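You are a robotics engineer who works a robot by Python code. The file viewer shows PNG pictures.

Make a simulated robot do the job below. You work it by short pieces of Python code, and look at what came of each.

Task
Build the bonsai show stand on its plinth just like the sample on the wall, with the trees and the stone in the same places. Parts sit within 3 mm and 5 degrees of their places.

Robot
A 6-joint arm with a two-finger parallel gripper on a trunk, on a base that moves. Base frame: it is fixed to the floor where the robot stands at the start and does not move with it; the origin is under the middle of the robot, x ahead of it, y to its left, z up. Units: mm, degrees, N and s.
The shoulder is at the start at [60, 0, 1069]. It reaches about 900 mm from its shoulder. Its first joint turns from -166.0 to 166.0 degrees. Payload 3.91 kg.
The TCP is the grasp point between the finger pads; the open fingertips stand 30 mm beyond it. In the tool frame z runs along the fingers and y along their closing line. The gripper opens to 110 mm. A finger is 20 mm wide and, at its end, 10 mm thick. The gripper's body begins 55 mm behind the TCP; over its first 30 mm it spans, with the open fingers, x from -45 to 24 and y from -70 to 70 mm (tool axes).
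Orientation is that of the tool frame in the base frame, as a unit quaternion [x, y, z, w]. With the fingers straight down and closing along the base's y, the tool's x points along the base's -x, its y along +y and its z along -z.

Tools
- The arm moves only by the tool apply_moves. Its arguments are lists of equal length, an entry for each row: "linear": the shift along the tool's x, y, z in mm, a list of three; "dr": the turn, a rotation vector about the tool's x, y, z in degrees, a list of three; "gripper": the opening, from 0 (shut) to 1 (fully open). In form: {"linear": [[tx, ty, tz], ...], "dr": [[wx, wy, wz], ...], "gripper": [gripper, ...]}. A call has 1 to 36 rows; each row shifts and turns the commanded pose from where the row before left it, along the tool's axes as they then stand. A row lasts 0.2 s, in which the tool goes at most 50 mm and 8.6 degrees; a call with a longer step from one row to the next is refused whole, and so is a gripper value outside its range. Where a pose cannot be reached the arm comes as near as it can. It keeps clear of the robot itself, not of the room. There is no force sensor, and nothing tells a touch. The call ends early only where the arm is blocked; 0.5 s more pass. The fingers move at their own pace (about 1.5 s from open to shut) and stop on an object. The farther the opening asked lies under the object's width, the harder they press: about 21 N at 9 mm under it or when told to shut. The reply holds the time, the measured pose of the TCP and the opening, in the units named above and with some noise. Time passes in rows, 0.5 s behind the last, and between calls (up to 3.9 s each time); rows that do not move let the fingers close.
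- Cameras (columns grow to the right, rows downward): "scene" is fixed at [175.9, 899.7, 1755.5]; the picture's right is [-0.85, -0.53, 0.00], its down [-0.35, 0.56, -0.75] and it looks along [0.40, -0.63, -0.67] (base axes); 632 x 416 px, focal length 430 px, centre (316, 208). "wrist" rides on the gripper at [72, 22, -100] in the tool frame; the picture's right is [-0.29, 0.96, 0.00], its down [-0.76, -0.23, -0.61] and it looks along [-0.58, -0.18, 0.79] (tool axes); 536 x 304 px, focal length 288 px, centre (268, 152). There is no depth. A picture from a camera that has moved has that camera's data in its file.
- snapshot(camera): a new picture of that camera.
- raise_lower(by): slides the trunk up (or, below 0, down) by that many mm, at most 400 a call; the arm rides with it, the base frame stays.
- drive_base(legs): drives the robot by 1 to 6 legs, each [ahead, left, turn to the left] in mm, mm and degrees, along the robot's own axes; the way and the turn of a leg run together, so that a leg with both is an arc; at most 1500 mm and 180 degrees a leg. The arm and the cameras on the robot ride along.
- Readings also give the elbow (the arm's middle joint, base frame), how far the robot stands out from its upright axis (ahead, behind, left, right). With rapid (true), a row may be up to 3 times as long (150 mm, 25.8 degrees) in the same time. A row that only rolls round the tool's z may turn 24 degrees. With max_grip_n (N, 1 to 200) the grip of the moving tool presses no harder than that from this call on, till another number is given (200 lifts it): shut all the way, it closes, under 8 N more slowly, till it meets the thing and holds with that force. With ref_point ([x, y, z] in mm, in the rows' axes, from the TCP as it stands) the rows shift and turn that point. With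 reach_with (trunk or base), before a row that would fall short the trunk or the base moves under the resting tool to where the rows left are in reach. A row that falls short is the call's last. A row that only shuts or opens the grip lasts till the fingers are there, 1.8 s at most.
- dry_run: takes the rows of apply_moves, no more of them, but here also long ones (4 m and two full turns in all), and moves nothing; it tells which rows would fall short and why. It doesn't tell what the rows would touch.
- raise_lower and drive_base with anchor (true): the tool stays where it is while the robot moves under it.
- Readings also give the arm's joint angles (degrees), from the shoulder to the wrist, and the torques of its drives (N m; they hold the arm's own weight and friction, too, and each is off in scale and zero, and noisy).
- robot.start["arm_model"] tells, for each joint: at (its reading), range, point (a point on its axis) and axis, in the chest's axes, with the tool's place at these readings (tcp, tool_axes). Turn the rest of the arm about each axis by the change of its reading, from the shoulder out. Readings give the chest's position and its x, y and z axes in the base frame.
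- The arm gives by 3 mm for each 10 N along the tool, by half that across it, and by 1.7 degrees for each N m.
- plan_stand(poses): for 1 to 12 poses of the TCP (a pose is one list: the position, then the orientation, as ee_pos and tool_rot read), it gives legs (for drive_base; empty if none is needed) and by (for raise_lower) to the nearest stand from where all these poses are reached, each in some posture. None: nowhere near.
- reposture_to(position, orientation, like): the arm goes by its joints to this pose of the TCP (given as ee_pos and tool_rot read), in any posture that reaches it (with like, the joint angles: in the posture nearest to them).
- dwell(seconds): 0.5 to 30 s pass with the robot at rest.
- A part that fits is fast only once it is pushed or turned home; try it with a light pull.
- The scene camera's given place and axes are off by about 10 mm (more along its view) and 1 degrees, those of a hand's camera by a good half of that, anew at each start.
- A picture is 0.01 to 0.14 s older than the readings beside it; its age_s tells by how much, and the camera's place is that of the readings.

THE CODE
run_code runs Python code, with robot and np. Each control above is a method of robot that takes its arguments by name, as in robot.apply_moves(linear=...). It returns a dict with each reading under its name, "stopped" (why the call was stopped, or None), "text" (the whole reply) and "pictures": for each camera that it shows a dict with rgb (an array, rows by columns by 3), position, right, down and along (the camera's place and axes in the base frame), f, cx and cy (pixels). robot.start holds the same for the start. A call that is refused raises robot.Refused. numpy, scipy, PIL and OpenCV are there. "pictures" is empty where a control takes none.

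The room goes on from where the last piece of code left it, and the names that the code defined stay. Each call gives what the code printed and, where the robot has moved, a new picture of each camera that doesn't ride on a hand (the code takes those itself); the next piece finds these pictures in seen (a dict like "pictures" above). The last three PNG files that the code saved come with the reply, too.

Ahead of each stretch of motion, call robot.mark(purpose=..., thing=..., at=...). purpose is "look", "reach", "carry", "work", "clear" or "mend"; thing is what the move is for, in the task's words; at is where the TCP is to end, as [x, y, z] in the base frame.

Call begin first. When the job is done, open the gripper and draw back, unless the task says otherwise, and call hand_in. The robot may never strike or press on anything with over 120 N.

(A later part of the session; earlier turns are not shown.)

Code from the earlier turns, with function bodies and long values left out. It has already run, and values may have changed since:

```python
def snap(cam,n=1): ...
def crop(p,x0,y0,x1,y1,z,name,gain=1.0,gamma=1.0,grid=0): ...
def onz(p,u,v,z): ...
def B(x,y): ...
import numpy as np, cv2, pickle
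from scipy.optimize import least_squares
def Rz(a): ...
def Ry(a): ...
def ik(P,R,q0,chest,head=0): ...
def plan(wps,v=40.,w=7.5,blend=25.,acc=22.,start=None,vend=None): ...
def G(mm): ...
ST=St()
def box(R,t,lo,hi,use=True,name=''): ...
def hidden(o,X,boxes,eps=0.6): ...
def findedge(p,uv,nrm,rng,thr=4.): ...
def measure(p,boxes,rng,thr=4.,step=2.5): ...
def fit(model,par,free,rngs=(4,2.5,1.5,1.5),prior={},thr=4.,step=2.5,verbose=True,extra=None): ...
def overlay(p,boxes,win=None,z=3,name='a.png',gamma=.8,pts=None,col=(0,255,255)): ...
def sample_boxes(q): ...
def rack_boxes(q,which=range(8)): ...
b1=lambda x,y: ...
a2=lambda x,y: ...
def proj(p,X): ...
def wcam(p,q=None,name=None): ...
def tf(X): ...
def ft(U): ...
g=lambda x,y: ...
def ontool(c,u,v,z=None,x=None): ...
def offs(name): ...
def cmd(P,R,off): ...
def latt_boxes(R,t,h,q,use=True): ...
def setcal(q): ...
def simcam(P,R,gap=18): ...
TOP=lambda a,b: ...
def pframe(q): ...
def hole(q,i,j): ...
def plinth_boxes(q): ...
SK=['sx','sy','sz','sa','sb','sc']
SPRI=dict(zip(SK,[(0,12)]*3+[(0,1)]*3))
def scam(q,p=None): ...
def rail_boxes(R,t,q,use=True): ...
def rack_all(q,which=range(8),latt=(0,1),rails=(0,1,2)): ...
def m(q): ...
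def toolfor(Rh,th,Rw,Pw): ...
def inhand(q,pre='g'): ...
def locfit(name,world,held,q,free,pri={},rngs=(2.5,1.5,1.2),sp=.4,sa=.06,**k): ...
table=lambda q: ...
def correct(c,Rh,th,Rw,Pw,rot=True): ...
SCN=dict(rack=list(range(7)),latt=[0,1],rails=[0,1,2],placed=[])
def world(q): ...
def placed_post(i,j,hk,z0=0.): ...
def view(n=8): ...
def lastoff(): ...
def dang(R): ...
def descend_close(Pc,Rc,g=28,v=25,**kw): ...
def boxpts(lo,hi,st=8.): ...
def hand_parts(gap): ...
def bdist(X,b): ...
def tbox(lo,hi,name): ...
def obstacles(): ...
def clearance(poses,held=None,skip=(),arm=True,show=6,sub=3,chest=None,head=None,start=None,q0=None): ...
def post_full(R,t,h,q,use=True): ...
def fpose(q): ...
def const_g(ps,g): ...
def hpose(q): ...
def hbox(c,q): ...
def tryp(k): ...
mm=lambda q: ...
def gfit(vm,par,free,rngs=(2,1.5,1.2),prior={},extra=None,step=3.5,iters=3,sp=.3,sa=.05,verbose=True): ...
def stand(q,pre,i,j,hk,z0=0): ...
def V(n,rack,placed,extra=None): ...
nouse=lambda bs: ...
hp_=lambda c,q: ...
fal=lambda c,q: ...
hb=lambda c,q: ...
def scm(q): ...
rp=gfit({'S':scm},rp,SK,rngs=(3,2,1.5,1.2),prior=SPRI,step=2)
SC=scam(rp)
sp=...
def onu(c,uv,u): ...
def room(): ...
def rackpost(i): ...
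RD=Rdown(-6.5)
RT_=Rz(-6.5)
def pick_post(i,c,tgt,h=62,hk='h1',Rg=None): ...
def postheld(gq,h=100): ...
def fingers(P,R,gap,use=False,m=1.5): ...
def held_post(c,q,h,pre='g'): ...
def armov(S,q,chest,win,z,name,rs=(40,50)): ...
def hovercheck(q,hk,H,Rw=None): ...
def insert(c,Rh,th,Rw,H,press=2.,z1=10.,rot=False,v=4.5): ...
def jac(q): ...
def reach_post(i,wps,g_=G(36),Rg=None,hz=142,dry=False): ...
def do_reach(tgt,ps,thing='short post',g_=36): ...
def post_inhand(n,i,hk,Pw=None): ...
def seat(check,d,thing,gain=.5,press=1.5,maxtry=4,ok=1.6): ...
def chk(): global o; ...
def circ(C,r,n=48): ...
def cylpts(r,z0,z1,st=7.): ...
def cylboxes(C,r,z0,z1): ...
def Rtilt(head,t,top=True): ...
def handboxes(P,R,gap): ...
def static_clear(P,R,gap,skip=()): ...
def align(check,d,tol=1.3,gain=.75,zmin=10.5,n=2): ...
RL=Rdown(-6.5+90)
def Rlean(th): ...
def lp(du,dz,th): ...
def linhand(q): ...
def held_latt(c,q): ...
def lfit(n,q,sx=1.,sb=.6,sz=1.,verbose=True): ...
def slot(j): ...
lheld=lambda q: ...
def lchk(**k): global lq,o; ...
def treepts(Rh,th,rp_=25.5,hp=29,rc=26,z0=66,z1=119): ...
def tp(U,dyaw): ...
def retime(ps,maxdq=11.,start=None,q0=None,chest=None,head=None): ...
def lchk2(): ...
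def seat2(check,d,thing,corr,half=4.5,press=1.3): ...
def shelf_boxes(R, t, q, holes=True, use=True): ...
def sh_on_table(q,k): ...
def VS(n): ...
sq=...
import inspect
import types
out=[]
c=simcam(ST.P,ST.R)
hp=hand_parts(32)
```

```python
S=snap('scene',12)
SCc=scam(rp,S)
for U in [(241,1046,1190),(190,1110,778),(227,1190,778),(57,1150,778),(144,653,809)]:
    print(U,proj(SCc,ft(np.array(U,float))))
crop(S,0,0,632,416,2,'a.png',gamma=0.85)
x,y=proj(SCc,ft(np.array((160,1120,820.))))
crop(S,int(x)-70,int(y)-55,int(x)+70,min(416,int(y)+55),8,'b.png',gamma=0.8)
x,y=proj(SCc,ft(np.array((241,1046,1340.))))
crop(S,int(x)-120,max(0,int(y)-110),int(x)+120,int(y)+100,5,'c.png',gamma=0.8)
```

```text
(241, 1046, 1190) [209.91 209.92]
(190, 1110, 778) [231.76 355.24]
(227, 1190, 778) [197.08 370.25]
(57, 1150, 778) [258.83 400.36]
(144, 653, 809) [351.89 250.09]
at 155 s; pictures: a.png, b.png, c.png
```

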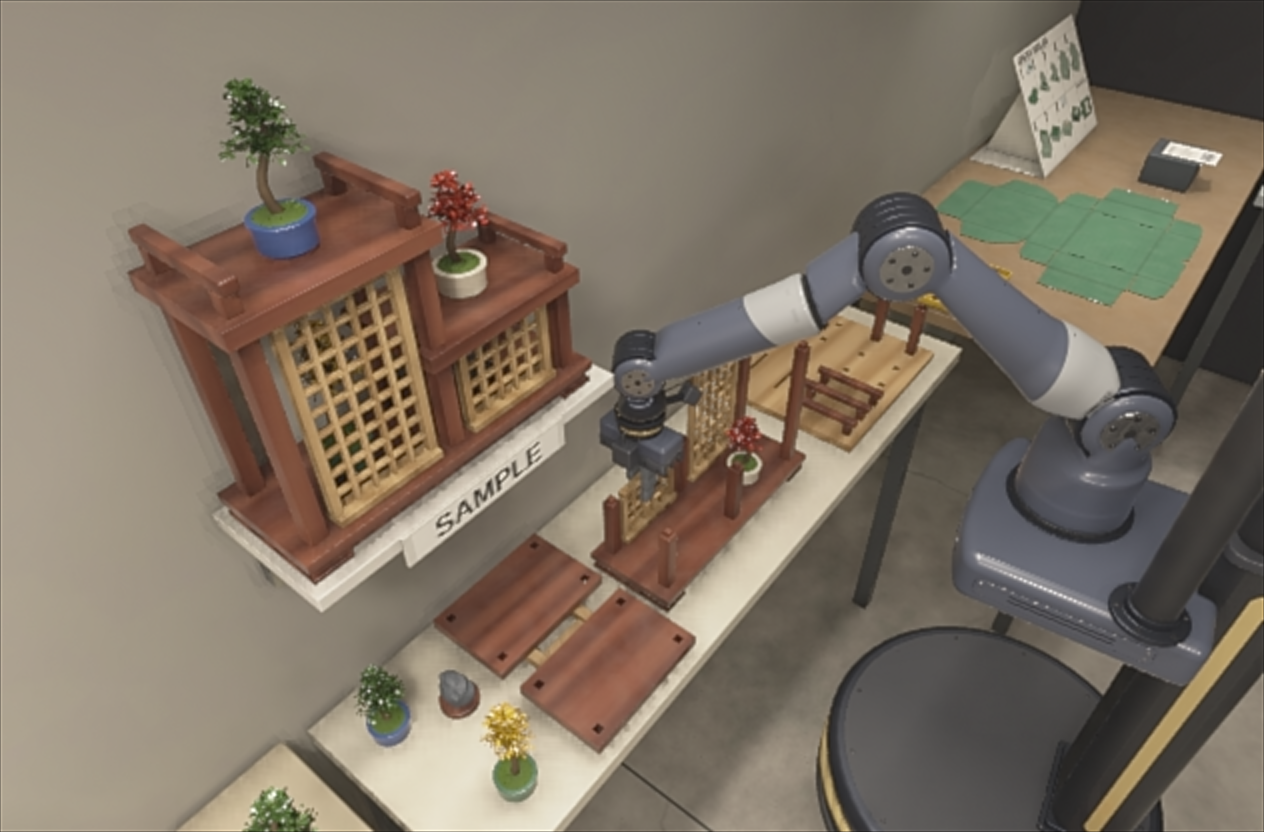

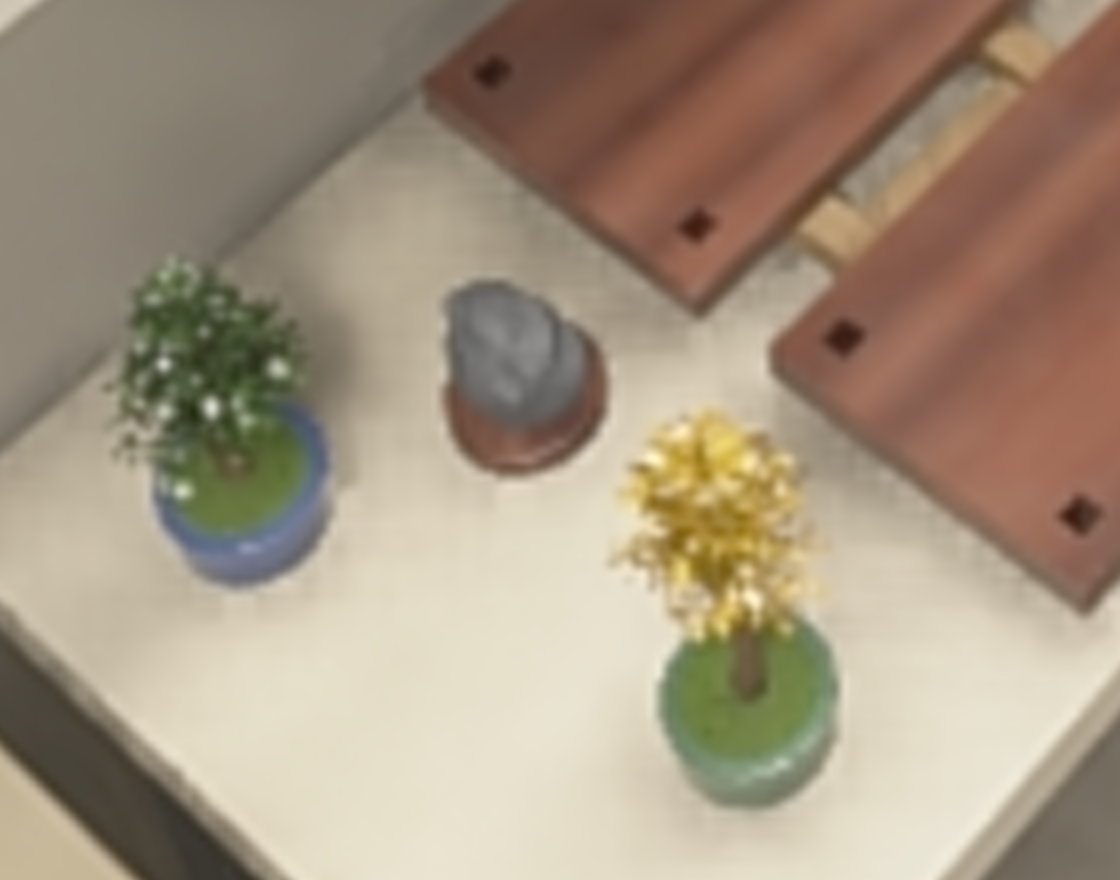

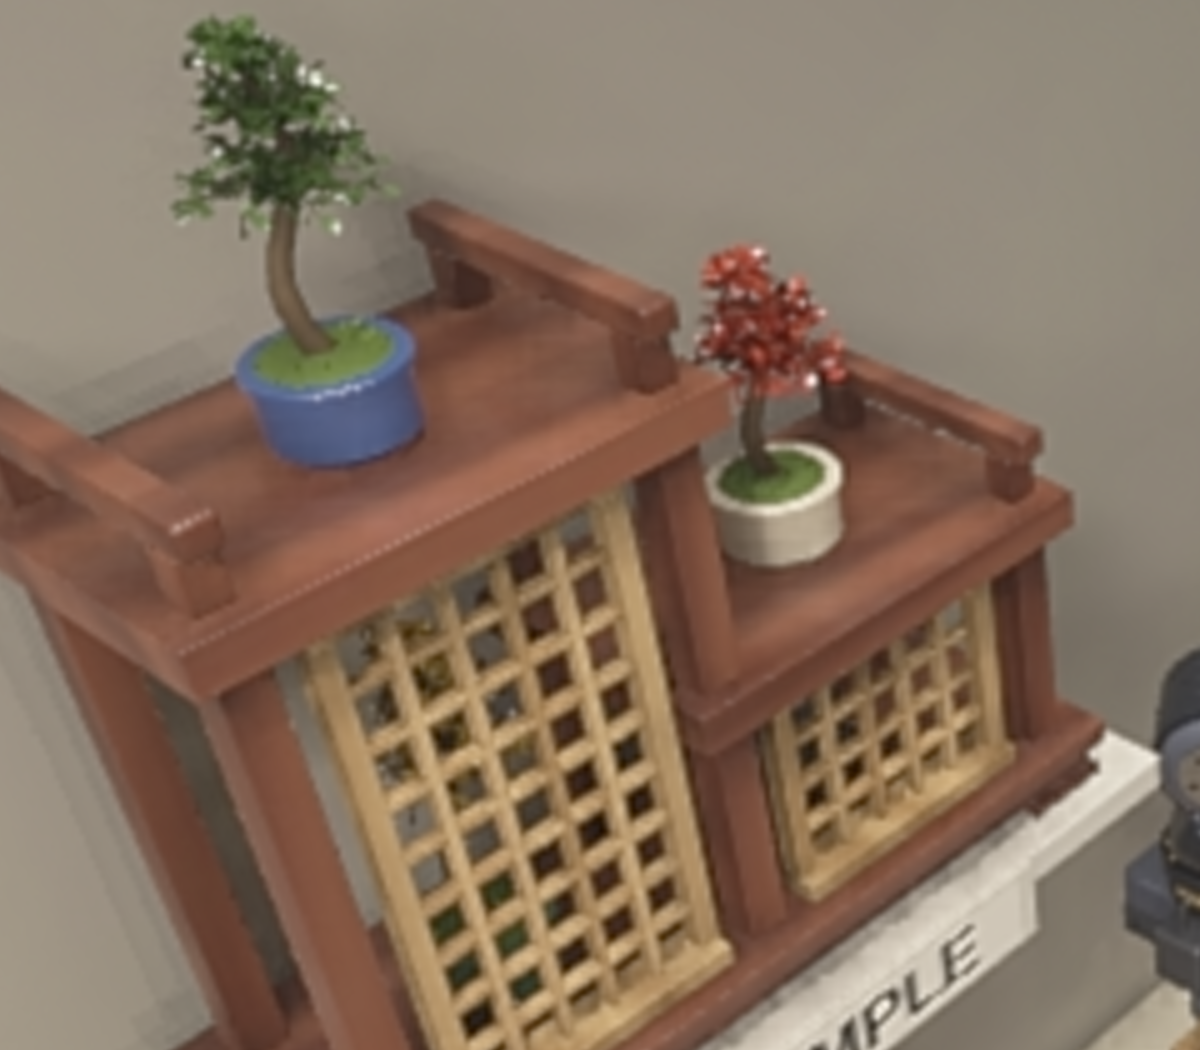

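```python
from scipy.ndimage import map_coordinates, gaussian_filter
from PIL import Image, ImageDraw
def P2(p,X):
    X=np.atleast_2d(X); 
    try:
        r=proj(p,X)
        r=np.asarray(r)
        if r.shape==(len(X),2): return r
    except Exception: pass
    return np.array([proj(p,x) for x in X])
def edgefind(p,uv,n,rng,thr=3.0):
    im=p['rgb'].astype(float); s=np.arange(-rng-0.75,rng+0.76,0.25)
    t=np.c_[-n[:,1],n[:,0]]
    prof=0
    for o in(-0.5,0,0.5):
        xy=uv[:,None,:]+s[None,:,None]*n[:,None,:]+o*t[:,None,:]
        prof=prof+np.stack([map_coordinates(im[...,c],[xy[...,1]-PIX0,xy[...,0]-PIX0],order=3,mode='nearest') for c in range(3)],-1)/3
    g=np.linalg.norm(prof[:,3:]-prof[:,:-3],axis=-1)/0.75; sm=(s[3:]+s[:-3])/2
    d=np.full(len(uv),np.nan); w=np.zeros(len(uv))
    for i in range(len(uv)):
        gi=g[i]; pk=[k for k in range(1,len(gi)-1) if gi[k]>=gi[k-1] and gi[k]>gi[k+1] and gi[k]>thr]
        if not pk: continue
        k=max(pk,key=lambda k:gi[k]*np.exp(-0.5*(sm[k]/rng)**2))
        den=gi[k-1]-2*gi[k]+gi[k+1]
        d[i]=sm[k]+(0.125*(gi[k-1]-gi[k+1])/den if den<0 else 0); w[i]=min(1,gi[k]/15)
    return d,w
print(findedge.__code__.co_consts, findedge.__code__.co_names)
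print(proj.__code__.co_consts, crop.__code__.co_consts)
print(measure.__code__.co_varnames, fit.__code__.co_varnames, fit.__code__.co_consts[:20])
```

```text
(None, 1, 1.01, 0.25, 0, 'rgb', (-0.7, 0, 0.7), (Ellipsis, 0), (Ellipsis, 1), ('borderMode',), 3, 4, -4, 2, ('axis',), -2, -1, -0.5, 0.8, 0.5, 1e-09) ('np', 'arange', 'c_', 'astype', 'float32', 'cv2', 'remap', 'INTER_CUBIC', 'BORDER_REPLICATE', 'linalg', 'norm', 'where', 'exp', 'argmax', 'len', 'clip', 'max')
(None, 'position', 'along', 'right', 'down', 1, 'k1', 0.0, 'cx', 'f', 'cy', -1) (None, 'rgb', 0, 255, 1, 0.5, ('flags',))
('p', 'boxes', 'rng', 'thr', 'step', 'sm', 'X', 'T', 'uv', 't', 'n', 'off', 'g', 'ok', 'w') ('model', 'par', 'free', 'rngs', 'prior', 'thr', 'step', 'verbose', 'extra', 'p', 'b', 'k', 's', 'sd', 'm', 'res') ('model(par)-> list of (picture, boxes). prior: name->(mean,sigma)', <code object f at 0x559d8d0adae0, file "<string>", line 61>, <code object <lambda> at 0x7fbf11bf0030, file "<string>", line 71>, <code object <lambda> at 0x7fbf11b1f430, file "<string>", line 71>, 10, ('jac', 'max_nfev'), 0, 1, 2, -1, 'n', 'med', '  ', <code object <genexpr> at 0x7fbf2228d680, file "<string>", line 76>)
at 155 s; pictures: none, as the robot has not moved
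```

```python
PIX0=0.0
def cfit(model,par,free,rngs=(2.5,1.5,1.0,1.0),prior={},verbose=True,thr=3.0):
    par=dict(par)
    for rng in rngs:
        obs=[]
        for p,X,T,vis in model(par):
            uv=P2(p,X); t=P2(p,X+0.2*T)-uv; t/=np.linalg.norm(t,axis=1,keepdims=True)+1e-12; n=np.c_[-t[:,1],t[:,0]]
            H,W=p['rgb'].shape[:2]
            vis=vis&(uv[:,0]>2)&(uv[:,0]<W-3)&(uv[:,1]>2)&(uv[:,1]<H-3)
            d=np.full(len(X),np.nan); w=np.zeros(len(X))
            if vis.any(): d[vis],w[vis]=edgefind(p,uv[vis],n[vis],rng,thr)
            ok=vis&np.isfinite(d)
            obs.append((ok,(uv+np.nan_to_num(d)[:,None]*n)[ok],n[ok],w[ok]))
        def res(x):
            q=dict(par); q.update(zip(free,x)); r=[]
            for (p,X,T,_),(ok,tg,n,w) in zip(model(q),obs):
                if ok.any():
                    e=((P2(p,X[ok])-tg)*n).sum(1)/0.3
                    r.append(np.sqrt(w)*np.sign(e)*np.sqrt(2*np.log1p(e*e/2)))
            r.append(np.array([(q[k]-m)/s for k,(m,s) in prior.items() if k in free]))
            return np.concatenate(r)
        s=least_squares(res,np.array([par[k] for k in free],float),max_nfev=15)
        par.update(zip(free,s.x))
    sd=np.sqrt(np.diag(np.linalg.pinv(s.jac.T@s.jac)))
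    if verbose: print('n',sum(o[0].sum() for o in obs),'med %.2f'%(np.median(abs(s.fun))*0.3),'  '.join('%s %.2f±%.2f'%(k,par[k],e) for k,e in zip(free,sd)))
    cfit.obs=obs
    return par
def ring(R,t,r,z,n=60,a0=0):
    a=np.radians(a0)+np.arange(n)*2*np.pi/n; d=np.c_[np.cos(a),np.sin(a),0*a]
    return (d*r+[0,0,z])@R.T+t, np.c_[-np.sin(a),np.cos(a),0*a]@R.T, d@R.T
def potcurves(p,R,t,rt,rb,h,ri=None,lip=None,boxes=None,back=True,n=60,bottom=True):
    o=p['position']; v=R.T@(o-t); az=np.arctan2(v[1],v[0]); out=[]
    X,T,D=ring(R,t,rt,h,n); e=(o-X); e/=np.linalg.norm(e,axis=1,keepdims=True); fr=(D*e).sum(1)
    above=v[2]>h
    out.append((X,T,np.ones(n,bool) if (above and back) else fr>0.1))
    if ri is not None:
        X,T,D=ring(R,t,ri,h,n); out.append((X,T,np.full(n,above)))
    X,T,D=ring(R,t,rb,0,n); e=(o-X); e/=np.linalg.norm(e,axis=1,keepdims=True)
    out.append((X,T,((D*e).sum(1)>0.25+abs(e@R[:,2])*(rt-rb)/h)&bottom))
    X=np.vstack([a[0] for a in out]);T=np.vstack([a[1] for a in out]);vis=np.concatenate([a[2] for a in out])
    if boxes: vis=vis&~hidden(o,X,boxes)
    return p,X,T,vis
def cshow(curves,win,z,name,gamma=0.8,boxes=None):
    p=curves[0][0]; x0,y0,x1,y1=win
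    M=np.array([[1/z,0,x0],[0,1/z,y0]],float)
    im=cv2.warpAffine(p['rgb'].astype(np.float32),M,(int((x1-x0)*z),int((y1-y0)*z)),flags=cv2.INTER_CUBIC|cv2.WARP_INVERSE_MAP)
    im=(np.clip(im/255,0,1)**gamma*255).astype(np.uint8).copy()
    for _,X,T,vis in curves:
        for u in P2(p,X[vis]) if vis.any() else []:
            cv2.circle(im,(int(round((u[0]-x0)*z)),int(round((u[1]-y0)*z))),1,(0,255,255),-1)
    if name: Image.fromarray(im).save(name)
    return im
import cv2
SB=sample_boxes(sp); print(len(SB),SB[0].keys())
RS=SB[0]['R']; tS=np.array([sp['x'],sp['y'],sp['z']]); print(RS,SB[0]['t'],SB[0]['lo'],SB[0]['hi'])
for b in SB: print(b.get('name'),np.round(b['lo'],1),np.round(b['hi'],1),np.round(RS.T@(b['t']-tS),1))
print(SC['position'],SCc['position'],SC['along'],SCc['along'])
overlay(SCc,SB,(50,20,320,310),4,'a.png')
```

```text
24 dict_keys(['R', 'c', 'h', 'use', 'name'])
Traceback (most recent call last):
  File "code96", line 55, in <module>
    RS=SB[0]['R']; tS=np.array([sp['x'],sp['y'],sp['z']]); print(RS,SB[0]['t'],SB[0]['lo'],SB[0]['hi'])
                                                                    ~~~~~^^^^^
KeyError: 't'
at 155 s; pictures: none, as the robot has not moved
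```

```python
RS=SB[0]['R']; tS=np.array([sp['x'],sp['y'],sp['z']]); print(RS)
for b in SB: print(b.get('name'),b['use'],np.round(RS.T@(b['c']-tS),1),np.round(b['h'],1))
print(SC['position'],SCc['position'],SC['along'],SCc['along'])
overlay(SCc,SB,(50,20,320,310),4,'a.png')
```

```text
[[ 0.99  0.12  0.  ]
 [-0.12  0.99 -0.  ]
 [-0.01  0.    1.  ]]
plinth True [ 0.  -0.  -8.2] [ 70.  185.    8.2]
 True [-48.  160.  108.4] [  8.6   8.7 108.4]
 True [-48.   0.  50.] [ 8.6  8.6 50. ]
 True [ -48. -160.   50.] [ 8.6  8.7 50. ]
 True [-48.   -0.  166.9] [ 8.6  8.6 49.8]
 True [ 48.  160.  108.4] [  8.6   8.7 108.4]
 True [48. -0. 50.] [ 8.6  8.6 50. ]
 True [  48. -160.   50.] [ 8.6  8.7 50. ]
 True [ 48.    0.  166.9] [ 8.6  8.6 49.8]
 True [  0.  -80.  108.5] [64.8 97.8  8.5]
 True [  0.   80.  225.2] [64.8 97.8  8.5]
 True [ -0.  160.  259.7] [61.6  6.5  5.2]
 True [-48.  160.  244.1] [ 6.7  6.7 10.3]
 True [ 48.  160.  244.1] [ 6.7  6.7 10.3]
 True [ -0.   -0.  259.7] [61.6  6.5  5.2]
 True [-48.   -0.  244.1] [ 6.7  6.7 10.3]
 True [ 48.    0.  244.1] [ 6.7  6.7 10.3]
 True [   0. -160.  143.] [61.6  6.5  5.2]
 True [ -48.  -160.   127.4] [ 6.7  6.7 10.4]
 True [  48.  -160.   127.4] [ 6.7  6.7 10.4]
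 False [-50.   80.  106.5] [ 4.  57.  98.5]
 False [-50.  80.   4.] [ 9. 57.  4.]
 False [-50. -80.  50.] [ 4. 57. 42.]
 False [-50. -80.   4.] [ 9. 57.  4.]
[ 182.93  895.76 1760.34] [ 182.93  895.76 1760.34] [ 0.41 -0.64 -0.65] [ 0.41 -0.64 -0.65]
at 155 s; pictures: a.png
```

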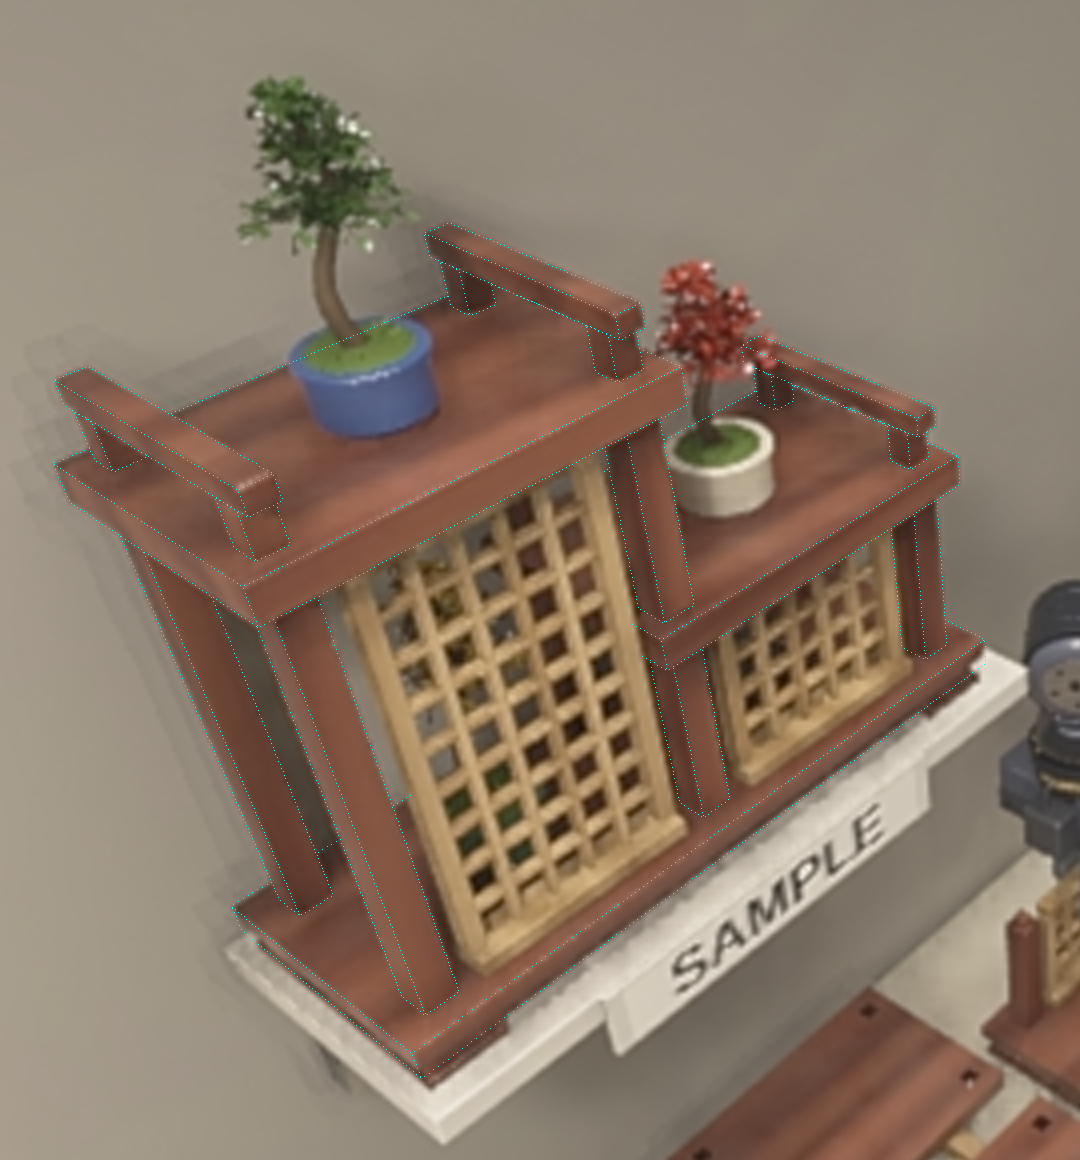

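```python
def sframe(q):
    b=sample_boxes(q)[0]; return b['R'],np.array([q['x'],q['y'],q['z']])
ZL=100+sp['T']; ZH=216.7+sp['T']
def spot(p,q,k,z,boxes=None,**kw):
    R,t=sframe(q); return potcurves(p,R,t+R@[q[k+'u'],q[k+'v'],z],q[k+'rt'],q[k+'rb'],q[k+'h'],q.get(k+'ri'),boxes=boxes,**kw)
def init(k,px,z,h):
    X=onz(SCc,px[0],px[1],tS[2]+z+h); return RS.T@(X-tS)
print(init('b',(50+362/4,20+347/4),ZH,29),init('r',(50+720/4,20+445/4),ZL,29))
pq=dict(sp)
b0=init('b',(50+362/4,20+347/4),ZH,29); r0=init('r',(50+720/4,20+445/4),ZL,29)
pq.update(bu=b0[0],bv=b0[1],brt=25,brb=22,bh=29,bri=20,ru=r0[0],rv=r0[1],rrt=25,rrb=22,rh=29,rri=20)
mod=lambda q:[spot(SCc,q,'b',ZH,SB),spot(SCc,q,'r',ZL,SB)]
pq=cfit(mod,pq,['bu','bv','brt','brb','bh','bri','ru','rv','rrt','rrb','rh','rri'],rngs=(2,1.5,1,1))
_=cshow(mod(pq),(115,85,255,160),9,'a.png')
```

```text
[ -3.69  80.17 262.5 ] [ -4.23 -79.1  146.2 ]
n 271 med 0.13 bu 7.40±0.82  bv 76.29±0.42  brt 26.69±0.11  brb 24.29±0.70  bh 23.61±0.43  bri 20.12±0.13  ru 4.27±0.82  rv -83.24±0.65  rrt 26.66±0.14  rrb 23.59±0.79  rh 24.78±0.60  rri 20.46±0.11
at 155 s; pictures: a.png
```

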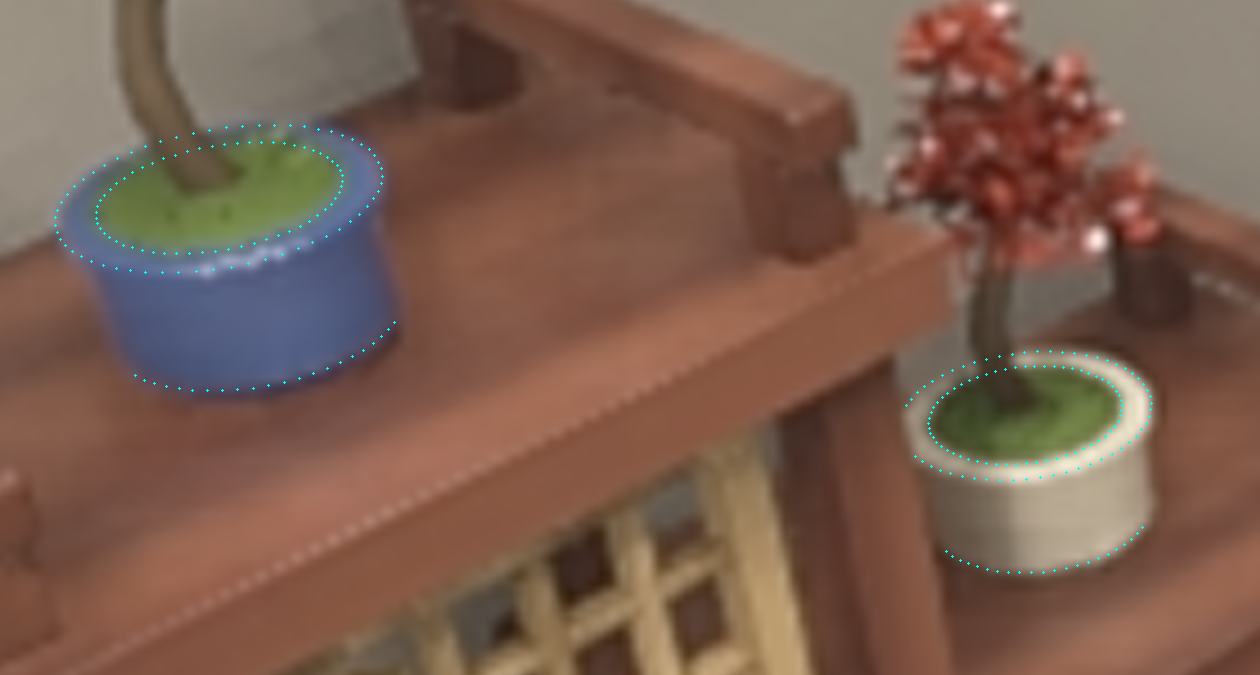

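```python
def wire(P,R,gap,boxes,curves=(),z=2):
    c=simcam(P,R,gap); im=np.full((304*z,536*z,3),230,np.uint8)
    def pj(X):
        d=(X-c['position'])@c['along']; return P2(c,X)*z,d
    for b in boxes:
        sg=np.array([[i,j,k] for i in(-1,1) for j in(-1,1) for k in(-1,1)])
        X=b['c']+(sg*b['h'])@b['R'].T; uv,d=pj(X)
        for i in range(8):
            for j in range(i):
                if abs(sg[i]-sg[j]).sum()==2 and d[i]>20 and d[j]>20 and abs(uv[[i,j]]).max()<5000: cv2.line(im,tuple(uv[i].astype(int)),tuple(uv[j].astype(int)),(120,60,40) if b['use'] else (200,170,60),1)
    for X,col in curves:
        uv,d=pj(X)
        for u in uv[d>20]: 
            if abs(u).max()<5000: cv2.circle(im,tuple(u.astype(int)),2,col,-1)
    hp=hand_parts(gap)
    for k in('finger','body'):
        uv,d=pj(np.array(hp[k])@R.T+P)
        for u in uv[d>10]:
            if abs(u).max()<5000: cv2.circle(im,tuple(u.astype(int)),7,(60,60,80),-1)
    return im
def scurves():
    o=[]
    for (u,v,z,col,h) in[(0,80,ZH,(0,0,255),28),(0,-80,ZL,(255,0,0),28),(0,80,0,(0,160,0),28),(0,-80,0,(0,0,0),50)]:
        for zz in(0,h): o.append((ring(RS,tS+RS@[u,v,z],25,zz,30)[0],col))
    return o
CAMT=np.array([70.12,24.36,-107.92])
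def Rside(h,pitch=0,side=1):   # level tool, heading h (table), nose down by pitch, camera to the right (side=1) or left (-1)
    R0=np.array([[0,0,1],[-side,0,0],[0,-side,0]],float)
    return RT_@Rz(h)@Ry(pitch)@R0
ims=[]
for R,cam in[(Rside(68,12),(240,690,1300)),(Rtilt(84,55,False),(235,720,1310))]:
    P=ft(np.array(cam,float))-R@CAMT
    q=ik(P,R,ST.q,ST.chest,ST.head)
    print(np.linalg.det(R),tf(P),q,static_clear(P,R,32))
    ims.append(wire(P,R,32,SB,scurves()))
Image.fromarray(np.vstack(ims)).save('a.png')
```

```text
'part@192,733,862'), (np.float64(390.00600419953474), 'cam', 'redcrown'), (np.float64(392.9583978049798), 'wrist', 'part@191,492,1027'), (np.float64(394.4480788072533), 'wrist', 'part@191,492,917'), (np.float64(394.91649315080696), 'cam', 'part@192,813,910'), (np.float64(397.433042171861), 'cam', 'part@192,813,858'), (np.float64(399.06269635461103), 'finger', 'part@96,813,910'), (np.float64(400.882118317529), 'finger', 'part@96,813,858'), (np.float64(405.0348044823608), 'cam', 'part@95,653,910'), (np.float64(405.4357910967679), 'body', 'part@192,813,910'), (np.float64(405.60213858735233), 'body', 'part@191,492,1027'), (np.float64(406.1217032975574), 'body', 'part@191,492,917'), (np.float64(407.41018600778045), 'cam', 'part@95,653,858'), (np.float64(409.03625933032976), 'body', 'part@192,813,858'), (np.float64(410.63013869657095), 'body', 'part@192,733,862'), (np.float64(414.08547682859904), 'cam', 'part@96,813,910'), (np.float64(415.37317945298446), 'wrist', 'part@95,493,1027'), (np.float64(415.980173500455), 'cam', 'part@96,813,858'), (np.float64(416.0883723717372), 'wrist', 'part@95,493,917'), (np.float64(419.15528933492607), 'body', 'part@95,493,917'), (np.float64(419.2493257712792), 'body', 'part@95,493,1027'), (np.float64(420.3715401031582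), 'body', 'part@96,813,910'), (np.float64(422.84668333961173), 'finger', 'part@191,492,917'), (np.float64(423.02518560620564), 'body', 'part@96,813,858'), (np.float64(423.08533715761405), 'finger', 'part@191,492,1027'), (np.float64(425.78355607596956), 'finger', 'part@191,653,910'), (np.float64(426.81654041181025), 'body', 'part@191,653,910'), (np.float64(426.9474642687157), 'finger', 'part@191,653,858'), (np.float64(429.239745519987), 'body', 'part@191,653,858'), (np.float64(437.2592928639218), 'wrist', 'part@192,813,910'), (np.float64(438.74609009638897), 'wrist', 'part@192,733,862'), (np.float64(440.11312996153276), 'wrist', 'part@192,813,858'), (np.float64(440.8074809596661), 'finger', 'part@95,493,917'), (np.float64(441.02880880453324), 'body', 'part@95,653,910'), (np.float64(441.7132328922454), 'finger', 'part@95,493,1027'), (np.float64(441.8544859722165), 'wrist', 'part@191,653,910'), (np.float64(442.59056174333307), 'body', 'part@95,653,858'), (np.float64(442.6918431284565), 'body', 'redcrown'), (np.float64(444.4616052105781), 'wrist', 'part@191,653,858'), (np.float64(447.69427345255406), 'finger', 'part@95,653,910'), (np.float64(448.0270731627443), 'finger', 'part@95,653,858'), (np.float64(453.98008837615265), 'wrist', 'redcrown'), (np.float64(455.2330356903107), 'finger', 'redcrown'), (np.float64(458.13975880111775), 'finger', 'shelves'), (np.float64(459.853292524676), 'wrist', 'part@96,813,910'), (np.float64(461.8759383454737), 'wrist', 'part@96,813,858'), (np.float64(464.2397291804789), 'wrist', 'part@95,653,910'), (np.float64(466.0348134765518), 'wrist', 'part@95,653,858'), (np.float64(471.3490818831815), 'finger', 'part@192,733,813'), (np.float64(473.20308220296346), 'finger', 'part@143,653,802'), (np.float64(475.7155728080848), 'cam', 'redpot'), (np.float64(477.91643893730736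), 'cam', 'part@192,733,813'), (np.float64(481.6423443949644), 'cam', 'part@191,573,813'), (np.float64(485.20031916137225), 'cam', 'part@143,653,802'), (np.float64(493.02512277556366), 'cam', 'shelves'), (np.float64(500.0022380434684), 'body', 'shelves'), (np.float64(500.4968550364005), 'body', 'part@192,733,813'), (np.float64(501.13975880111775), 'finger', 'table'), (np.float64(508.3332601321698), 'body', 'part@143,653,802'), (np.float64(514.7562261864978), 'cam', 'table'), (np.float64(521.2890695760426), 'finger', 'part@191,573,813'), (np.float64(524.0038078612205), 'body', 'redpot'), (np.float64(525.5749601266691), 'body', 'part@191,573,813'), (np.float64(527.4885414783272), 'wrist', 'part@192,733,813'), (np.float64(528.8916046855559), 'finger', 'sidetable'), (np.float64(530.6950275002922), 'wrist', 'shelves'), (np.float64(530.9036788549549), 'finger', 'redpot'), (np.float64(534.3457812290881), 'wrist', 'part@143,653,802'), (np.float64(537.9500546990033), 'wrist', 'redpot'), (np.float64(538.4256272709108), 'body', 'table'), (np.float64(539.3068589293346), 'wrist', 'part@191,573,813'), (np.float64(562.3677446966647), 'wrist', 'table'), (np.float64(568.5970380580392), 'cam', 'part@100,369,821'), (np.float64(578.0855259417364), 'cam', 'part@148,368,806'), (np.float64(580.2071985147957), 'cam', 'part@165,229,787'), (np.float64(596.6324615640756), 'cam', 'part@100,321,821'), (np.float64(599.0132252384333), 'cam', 'part@52,369,806'), (np.float64(605.6682880102074), 'cam', 'part@148,320,806'), (np.float64(610.4537389117093), 'body', 'sidetable'), (np.float64(625.6796059074951), 'cam', 'part@52,321,806'), (np.float64(627.0627176551667), 'cam', 'part@100,273,821'), (np.float64(630.9422792355427), 'wrist', 'part@100,369,821'), (np.float64(635.6524958224511), 'cam', 'part@148,273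,806'), (np.float64(641.1338529058283), 'wrist', 'part@148,368,806'), (np.float64(642.7021810914284), 'body', 'part@100,369,821'), (np.float64(644.7805752290425), 'wrist', 'part@165,229,787'), (np.float64(647.8645767936093), 'wrist', 'sidetable'), (np.float64(649.7824478912136), 'body', 'part@165,229,787'), (np.float64(651.6923493040424), 'body', 'part@148,368,806'), (np.float64(653.8089260093356), 'wrist', 'part@100,321,821'), (np.float64(654.7442908837202), 'cam', 'part@52,273,806'), (np.float64(655.9548114040794), 'cam', 'sidetable'), (np.float64(657.23541836278), 'finger', 'part@100,369,821'), (np.float64(661.3855988306119), 'wrist', 'part@52,369,806'), (np.float64(662.0924928911428), 'finger', 'part@165,229,787'), (np.float64(663.6596008042758), 'wrist', 'part@148,320,806'), (np.float64(665.9350636742977), 'finger', 'part@148,368,806'), (np.float64(666.2756786442386), 'body', 'part@52,369,806'), (np.float64(671.6379064967005), 'body', 'part@100,321,821'), (np.float64(679.115241577673), 'wrist', 'part@100,273,821'), (np.float64(680.2336358187987), 'body', 'part@148,320,806'), (np.float64(683.2891328011366), 'wrist', 'part@52,321,806'), (np.float64(683.97303678636), 'finger', 'part@52,369,806'), (np.float64(688.6139014904927), 'wrist', 'part@148,273,806'), (np.float64(688.9691694265437), 'finger', 'part@100,321,821'), (np.float64(694.222649119724), 'body', 'part@52,321,806'), (np.float64(697.2611616854496), 'finger', 'part@148,320,806'), (np.float64(702.6318591222963), 'body', 'part@100,273,821'), (np.float64(707.5887157145559), 'wrist', 'part@52,273,806'), (np.float64(710.8458647610801), 'body', 'part@148,273,806'), (np.float64(714.5135821346811), 'finger', 'part@52,321,806'), (np.float64(716.8729883972868), 'cam', 'part@135,94,845'), (np.float64(718.2001476109662),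 'cam', 'part@135,94,897'), (np.float64(722.4697974372791), 'finger', 'part@100,273,821'), (np.float64(724.2404487127496), 'body', 'part@52,273,806'), (np.float64(729.0754582964166), 'cam', 'part@65,94,845'), (np.float64(730.3696886144198), 'finger', 'part@148,273,806'), (np.float64(730.7214974075529), 'cam', 'part@65,94,897'), (np.float64(744.5665478039853), 'wrist', 'part@135,94,845'), (np.float64(745.1638744205728), 'wrist', 'part@135,94,897'), (np.float64(746.8544104167072), 'finger', 'part@52,273,806'), (np.float64(757.2780295559639), 'wrist', 'part@65,94,845'), (np.float64(758.1767787826263), 'wrist', 'part@65,94,897'), (np.float64(790.929251135721), 'body', 'part@135,94,845'), (np.float64(791.998683863598), 'body', 'part@135,94,897'), (np.float64(799.5537051576181), 'body', 'part@65,94,845'), (np.float64(800.9149460032584), 'body', 'part@65,94,897'), (np.float64(821.6796029706113), 'finger', 'part@135,94,845'), (np.float64(823.1401050829378), 'finger', 'part@135,94,897'), (np.float64(832.2213013825), 'finger', 'part@65,94,845'), (np.float64(833.9614074020201), 'finger', 'part@65,94,897'), (np.float64(875.1914043549733), 'cam', 'desk'), (np.float64(896.2709308104694), 'wrist', 'desk'), (np.float64(942.6995700869508), 'body', 'desk'), (np.float64(975.7892915443724), 'finger', 'desk')]
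at 155 s; pictures: a.png
```

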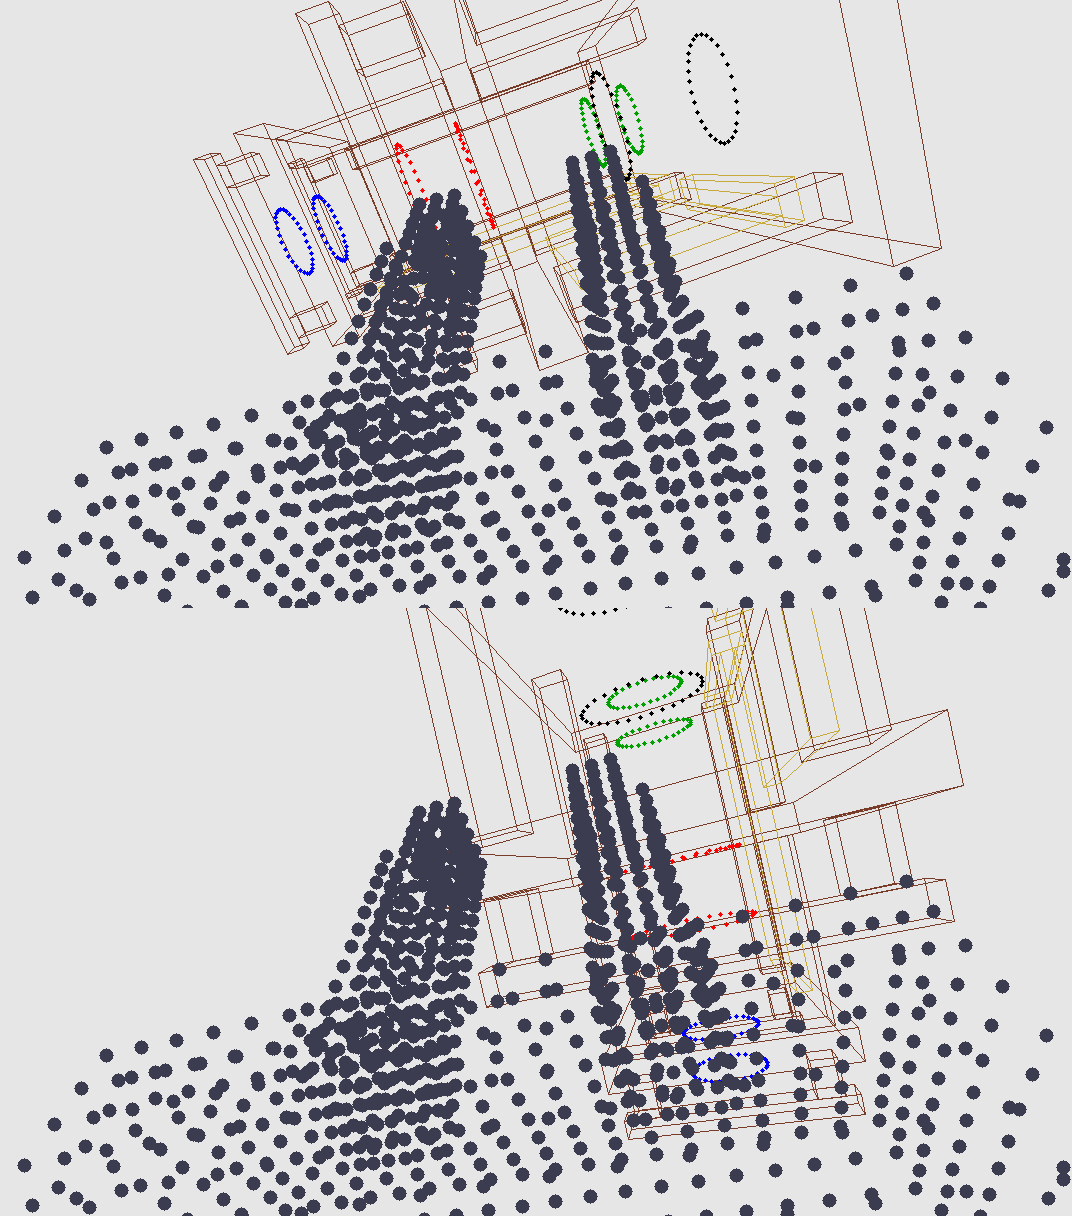

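```python
r=ik(ST.P,ST.R,ST.q,ST.chest,ST.head); print(r)
QLIM=np.array([[-164,164],[-84,118],[0,0],[2,152],[-164,164],[-115,115],[-172,172]],float)
def IK(P,R,q0,chest=None,head=None):
    r=ik(P,R,np.array(q0,float),ST.chest if chest is None else np.array(chest,float),ST.head if head is None else head)
    return r
def T3(*U): return ft(np.array(U,float))
def allik(P,R,chest=None,head=None):
    ch=ST.chest if chest is None else np.array(chest,float); W=P-205*R[:,2]; j1=-np.degrees(np.arctan2(W[1]-ch[1],W[0]-ch[0]-60)); sol=[]
    for j5 in(-140,-60,0,60,140):
        for j6 in(-60,60):
            for j7 in(-120,0,120):
                r=IK(P,R,[j1,40,0,90,j5,j6,j7],ch,head)
                q,e=r[0],r[1]
                if np.max(np.abs(e))<0.5 and not any(abs(q-s).max()<3 for s in sol): sol.append(q)
    return [np.round(s).astype(int).tolist() for s in sol]
R=Rside(68,12); P=T3(225,690,1325)-R@CAMT
print(tf(P),allik(P,R))
```

```text
(array([-27.84,  59.87,   0.  ,  56.25,   0.05,  64.23, -55.6 ]), np.float64(4.789943528787045e-13))
[ 201.65  818.88 1326.39] [[-21, 27, 0, 65, -107, -41, 12], [-21, 27, 0, 65, 73, 41, -168]]
at 155 s; pictures: none, as the robot has not moved
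```

```python
def RLh(h): return RT_@Rz(h)@RT_.T@RL
keys={
 'look2':(lambda:(T3(0,1046,1300)-Rside(-22,15)@CAMT,Rside(-22,15))),
 'stoneV':(lambda:(T3(190,1110,815),RL)),
 'stoneVplace':(lambda:(T3(144,733,846),RL)),
 'Bpick R':(lambda:(T3(20,959,806),Rside(0,0))),
 'Bpick L':(lambda:(T3(20,959,806),Rside(0,0,-1))),
 'Bplace R':(lambda:(T3(87,733,917),Rside(0,0))),
 'Bplace L':(lambda:(T3(87,733,917),Rside(0,0,-1))),
 'Apick R':(lambda:(T3(180,959,830),Rside(0,8))),
 'Aplace R':(lambda:(T3(87,573,1034),Rside(0,0))),
 'Aplace R-20':(lambda:(T3(87,573,1034),Rside(-20,0))),
 'Aplace L':(lambda:(T3(87,573,1034),Rside(0,0,-1))),
 'post3':(lambda:(T3(135,94,870),RD)),
 'tallbay':(lambda:(T3(132,573,844),Rtilt(0,43))),
 'redplace':(lambda:(T3(132,733,960),Rtilt(0,43))),
 'yellowpick':(lambda:(T3(57,1140,812),Rtilt(80,43))),
 'bluepick':(lambda:(T3(220,1180,812),Rtilt(75,50))),
}
for ch in[(55.8,-110.3,1068.5),(75,100,1068.5),(95,230,1068.5)]:
    print('chest',ch)
    for k,f in keys.items():
        P,R=f(); print('  ',k,allik(P,R,ch,0))
```

```text
chest (55.8, -110.3, 1068.5)
   look2 []
   stoneV []
   stoneVplace [[-30, 59, 0, 70, 0, 51, -54]]
   Bpick R [[-73, 92, 0, 48, -99, 83, 51], [-73, 92, 0, 48, 81, -83, -129]]
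   Bpick L [[-73, 92, 0, 48, -99, 83, -129], [-73, 92, 0, 48, 81, -83, 51]]
   Bplace R [[-55, 65, 0, 102, -118, 84, 79], [-55, 65, 0, 102, 62, -84, -101]]
   Bplace L [[-55, 65, 0, 102, -118, 84, -101], [-55, 65, 0, 102, 62, -84, 79]]
   Apick R [[-57, 91, 0, 38, -101, 65, 39], [-57, 91, 0, 38, 79, -65, -141]]
   Aplace R [[-36, 39, 0, 131, -137, 83, 83], [-36, 39, 0, 131, 43, -83, -97]]
   Aplace R-20 [[-44, 41, 0, 120, -108, 84, 73], [-44, 41, 0, 120, 72, -84, -107]]
   Aplace L [[-36, 39, 0, 131, -137, 83, -97], [-36, 39, 0, 131, 43, -83, 83]]
   post3 [[43, 55, 0, 71, 0, 53, -37]]
   tallbay [[-23, 50, 0, 114, -138, 30, -16], [-23, 50, 0, 114, 42, -30, 164]]
   redplace [[-42, 40, 0, 95, -69, 33, -76], [-42, 40, 0, 95, 111, -33, 104]]
   yellowpick [[-55, 90, 0, 20, -155, -32, -35], [-55, 90, 0, 20, 25, 32, 145]]
   bluepick []
chest (75, 100, 1068.5)
   look2 [[-59, 45, 0, 40, -75, 88, -6]]
   stoneV [[-38, 87, 0, 14, 0, 79, -45]]
   stoneVplace [[-7, 50, 0, 90, 0, 40, -76]]
   Bpick R [[-65, 83, 0, 93, -108, 89, 86], [-65, 83, 0, 93, 72, -89, -94]]
   Bpick L [[-65, 83, 0, 93, -108, 89, -94], [-65, 83, 0, 93, 72, -89, 86]]
   Bplace R [[-25, 68, 0, 127, -148, 103, 98], [-25, 68, 0, 127, 32, -103, -82]]
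   Bplace L [[-25, 68, 0, 127, -148, 103, -82], [-25, 68, 0, 127, 32, -103, 98]]
   Apick R [[-44, 76, 0, 84, -125, 70, 74], [-44, 76, 0, 84, 55, -70, -106]]
   Aplace R [[23, 39, 0, 139, -16, -88, -89], [23, 39, 0, 139, 164, 88, 91]]
   Aplace R-20 [[1, 39, 0, 138, 25, -87, -91], [1, 39, 0, 138, -155, 87, 89]]
   Aplace L [[23, 39, 0, 139, -16, -88, 91], [23, 39, 0, 139, 164, 88, -89]]
   post3 [[57, 82, 0, 16, 0, 82, -51]]
   tallbay []
   redplace [[-14, 28, 0, 118, -116, 15, -48], [-14, 28, 0, 118, 64, -15, 132]]
   yellowpick [[-42, 66, 0, 77, -87, -21, -117], [-42, 66, 0, 77, 93, 21, 63]]
   bluepick [[-34, 82, 0, 41, -115, -29, -86], [-34, 82, 0, 41, 65, 29, 94]]
chest (95, 230, 1068.5)
   look2 [[-52, 24, 0, 72, -76, 79, 3]]
   stoneV [[-30, 69, 0, 54, 0, 57, -54]]
   stoneVplace [[10, 48, 0, 94, 0, 38, -93]]
   Bpick R [[-56, 87, 0, 111, -116, 98, 106], [-56, 87, 0, 111, 64, -98, -74]]
   Bpick L [[-56, 87, 0, 111, -116, 98, -74], [-56, 87, 0, 111, 64, -98, 106]]
   Bplace R [[14, 71, 0, 132, -9, -113, -93]]
   Bplace L [[14, 71, 0, 132, -9, -113, 87]]
   Apick R [[-31, 74, 0, 102, -143, 79, 88], [-31, 74, 0, 102, 37, -79, -92]]
   Aplace R [[53, 40, 0, 128, -47, -81, -81], [53, 40, 0, 128, 133, 81, 99]]
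   Aplace R-20 [[38, 39, 0, 134, -12, -83, -89]]
   Aplace L [[53, 40, 0, 128, -47, -81, 99], [53, 40, 0, 128, 133, 81, -81]]
   post3 []
   tallbay [[39, 51, 0, 111, -49, -29, -160], [39, 51, 0, 111, 131, 29, 20]]
   redplace [[11, 26, 0, 122, -17, -11, -166], [11, 26, 0, 122, 163, 11, 14]]
   yellowpick [[-31, 59, 0, 97, -71, -29, -146], [-31, 59, 0, 97, 109, 29, 34]]
   bluepick [[-24, 72, 0, 65, -94, -33, -118], [-24, 72, 0, 65, 86, 33, 62]]
at 155 s; pictures: none, as the robot has not moved
```

```python
ims=[]
for h,pt,ro,cam in[(72,22,25,(222,715,1328)),(72,22,-25,(222,715,1328)),(76,30,40,(222,730,1328)),(76,30,-40,(222,730,1328))]:
    R=Rside(h,pt)@Rz(ro); P=T3(*cam)-R@CAMT
    s=allik(P,R); print(h,pt,ro,tf(P),s,[(round(a),b,c) for a,b,c in static_clear(P,R,66)[:3]])
    ims.append(cv2.resize(wire(P,R,66,SB,scurves()),None,fx=0.7,fy=0.7,interpolation=cv2.INTER_AREA))
Image.fromarray(np.vstack([np.hstack(ims[:2]),np.hstack(ims[2:])])).save('a.png')
```

```text
72 22 25 [ 208.49  845.07 1335.52] [[-23, 32, 0, 49, -127, -52, 57], [-23, 32, 0, 49, 53, 52, -123]] [(-24, 'finger', 'sample'), (43, 'body', 'sample'), (72, 'finger', 'wall')]
72 22 -25 [ 182.02  830.36 1280.57] [[-23, 28, 0, 65, -118, -45, -6]] [(-15, 'finger', 'sample'), (56, 'body', 'sample'), (67, 'finger', 'wallshelf')]
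76 30 40 [ 215.62  860.82 1329.23] [[-24, 39, 0, 35, -136, -63, 80], [-24, 39, 0, 35, 44, 63, -100]] [(-40, 'finger', 'sample'), (22, 'body', 'sample'), (60, 'finger', 'wall')]
76 30 -40 [ 174.27  824.74 1251.17] [[-23, 29, 0, 64, -127, -52, -18], [-23, 29, 0, 64, 53, 52, 162]] [(-1, 'finger', 'sample'), (42, 'finger', 'wallshelf'), (53, 'body', 'sample')]
at 155 s; pictures: a.png
```

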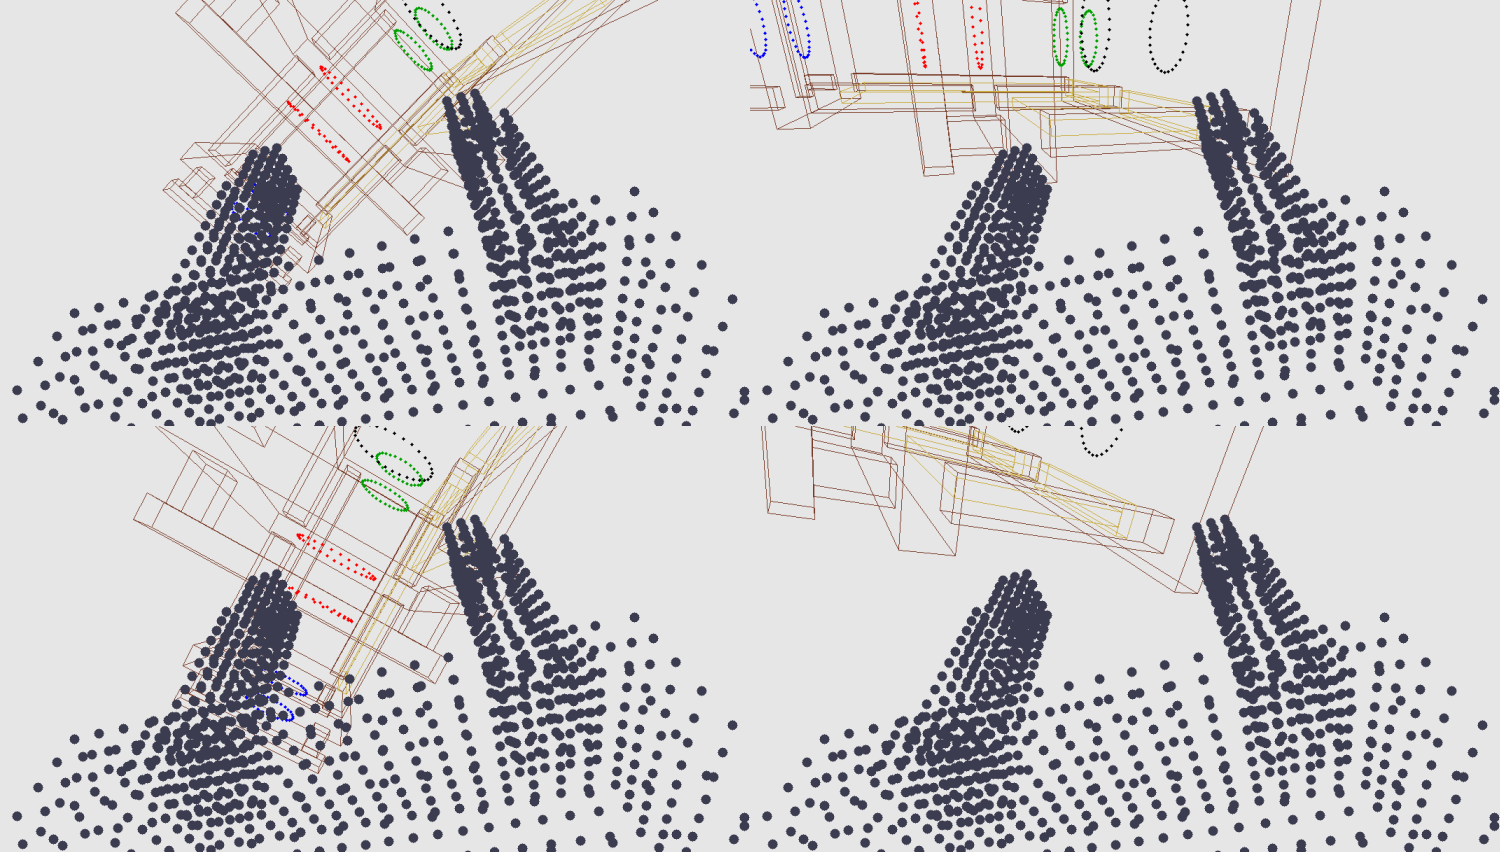

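```python
from scipy.spatial.transform import Rotation as Rot
from scipy.ndimage import distance_transform_edt as edt
def handmask(gap):
    c=simcam(np.zeros(3),np.eye(3),gap); m=np.zeros((304,536),np.uint8); hp=hand_parts(gap)
    F=np.array(hp['finger'])
    for X in(F[F[:,1]>0],F[F[:,1]<0],np.array(hp['body'])):
        d=(X-c['position'])@c['along']; X=X[d>15]
        v=X-c['position']; uv=np.c_[v@c['right'],v@c['down']]/(v@c['along'])[:,None]*c['f']+[c['cx'],c['cy']]
        cv2.fillConvexPoly(m,cv2.convexHull(np.clip(uv,-3000,3000).astype(np.int32)),1)
    m[0]=m[-1]=1; m[:,0]=m[:,-1]=1
    return edt(m==0),c
DM,c0=handmask(66)
def margin(P,R,X,DM=DM):
    Xt=(X-P)@R; v=Xt-c0['position']; d=v@c0['along']
    uv=np.c_[v@c0['right'],v@c0['down']]/d[:,None]*c0['f']+[c0['cx'],c0['cy']]
    if (d<0).any() or (uv<0).any() or (uv[:,0]>535).any() or (uv[:,1]>303).any(): return -1
    return DM[uv[:,1].astype(int),uv[:,0].astype(int)].min()
KP=np.vstack([ring(RS,tS+RS@[u,v,z],28,zz,12)[0] for u,v,z,zz in[(0,-80,ZL,0),(0,-80,ZL,28),(0,80,0,28),(0,-80,0,0),(0,-80,0,55)]])
best=[]
for cv_ in(670,690,710):
  for h in range(56,100,4):
    for pt in range(10,56,4):
      for ro in range(10,100,10):
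        R=Rside(h,pt)@Rz(ro); P=T3(224,cv_,1330)-R@CAMT
        m_=margin(P,R,KP)
        tip=tf(P+30*R[:,2])[1]+48*abs((RT_.T@R)[1,1])+13*abs((RT_.T@R)[1,0])
        if m_>=10 and tip<845: best.append((cv_,round(m_),round(np.degrees(Rot.from_matrix(ST.Rc.T@R).magnitude())),h,pt,ro,round(tip)))
best.sort(key=lambda b:(-b[0],-b[1])); print(len(best)); print(best[:12]); print(sorted(best,key=lambda b:b[2])[:12])
```

```text
5
[(670, 21, 75, 84, 50, 20, 837), (670, 15, 68, 96, 50, 40, 839), (670, 13, 70, 88, 50, 30, 840), (670, 11, 80, 76, 42, 10, 842), (670, 11, 76, 76, 50, 10, 837)]
[(670, 15, 68, 96, 50, 40, 839), (670, 13, 70, 88, 50, 30, 840), (670, 21, 75, 84, 50, 20, 837), (670, 11, 76, 76, 50, 10, 837), (670, 11, 80, 76, 42, 10, 842)]
at 155 s; pictures: none, as the robot has not moved
```

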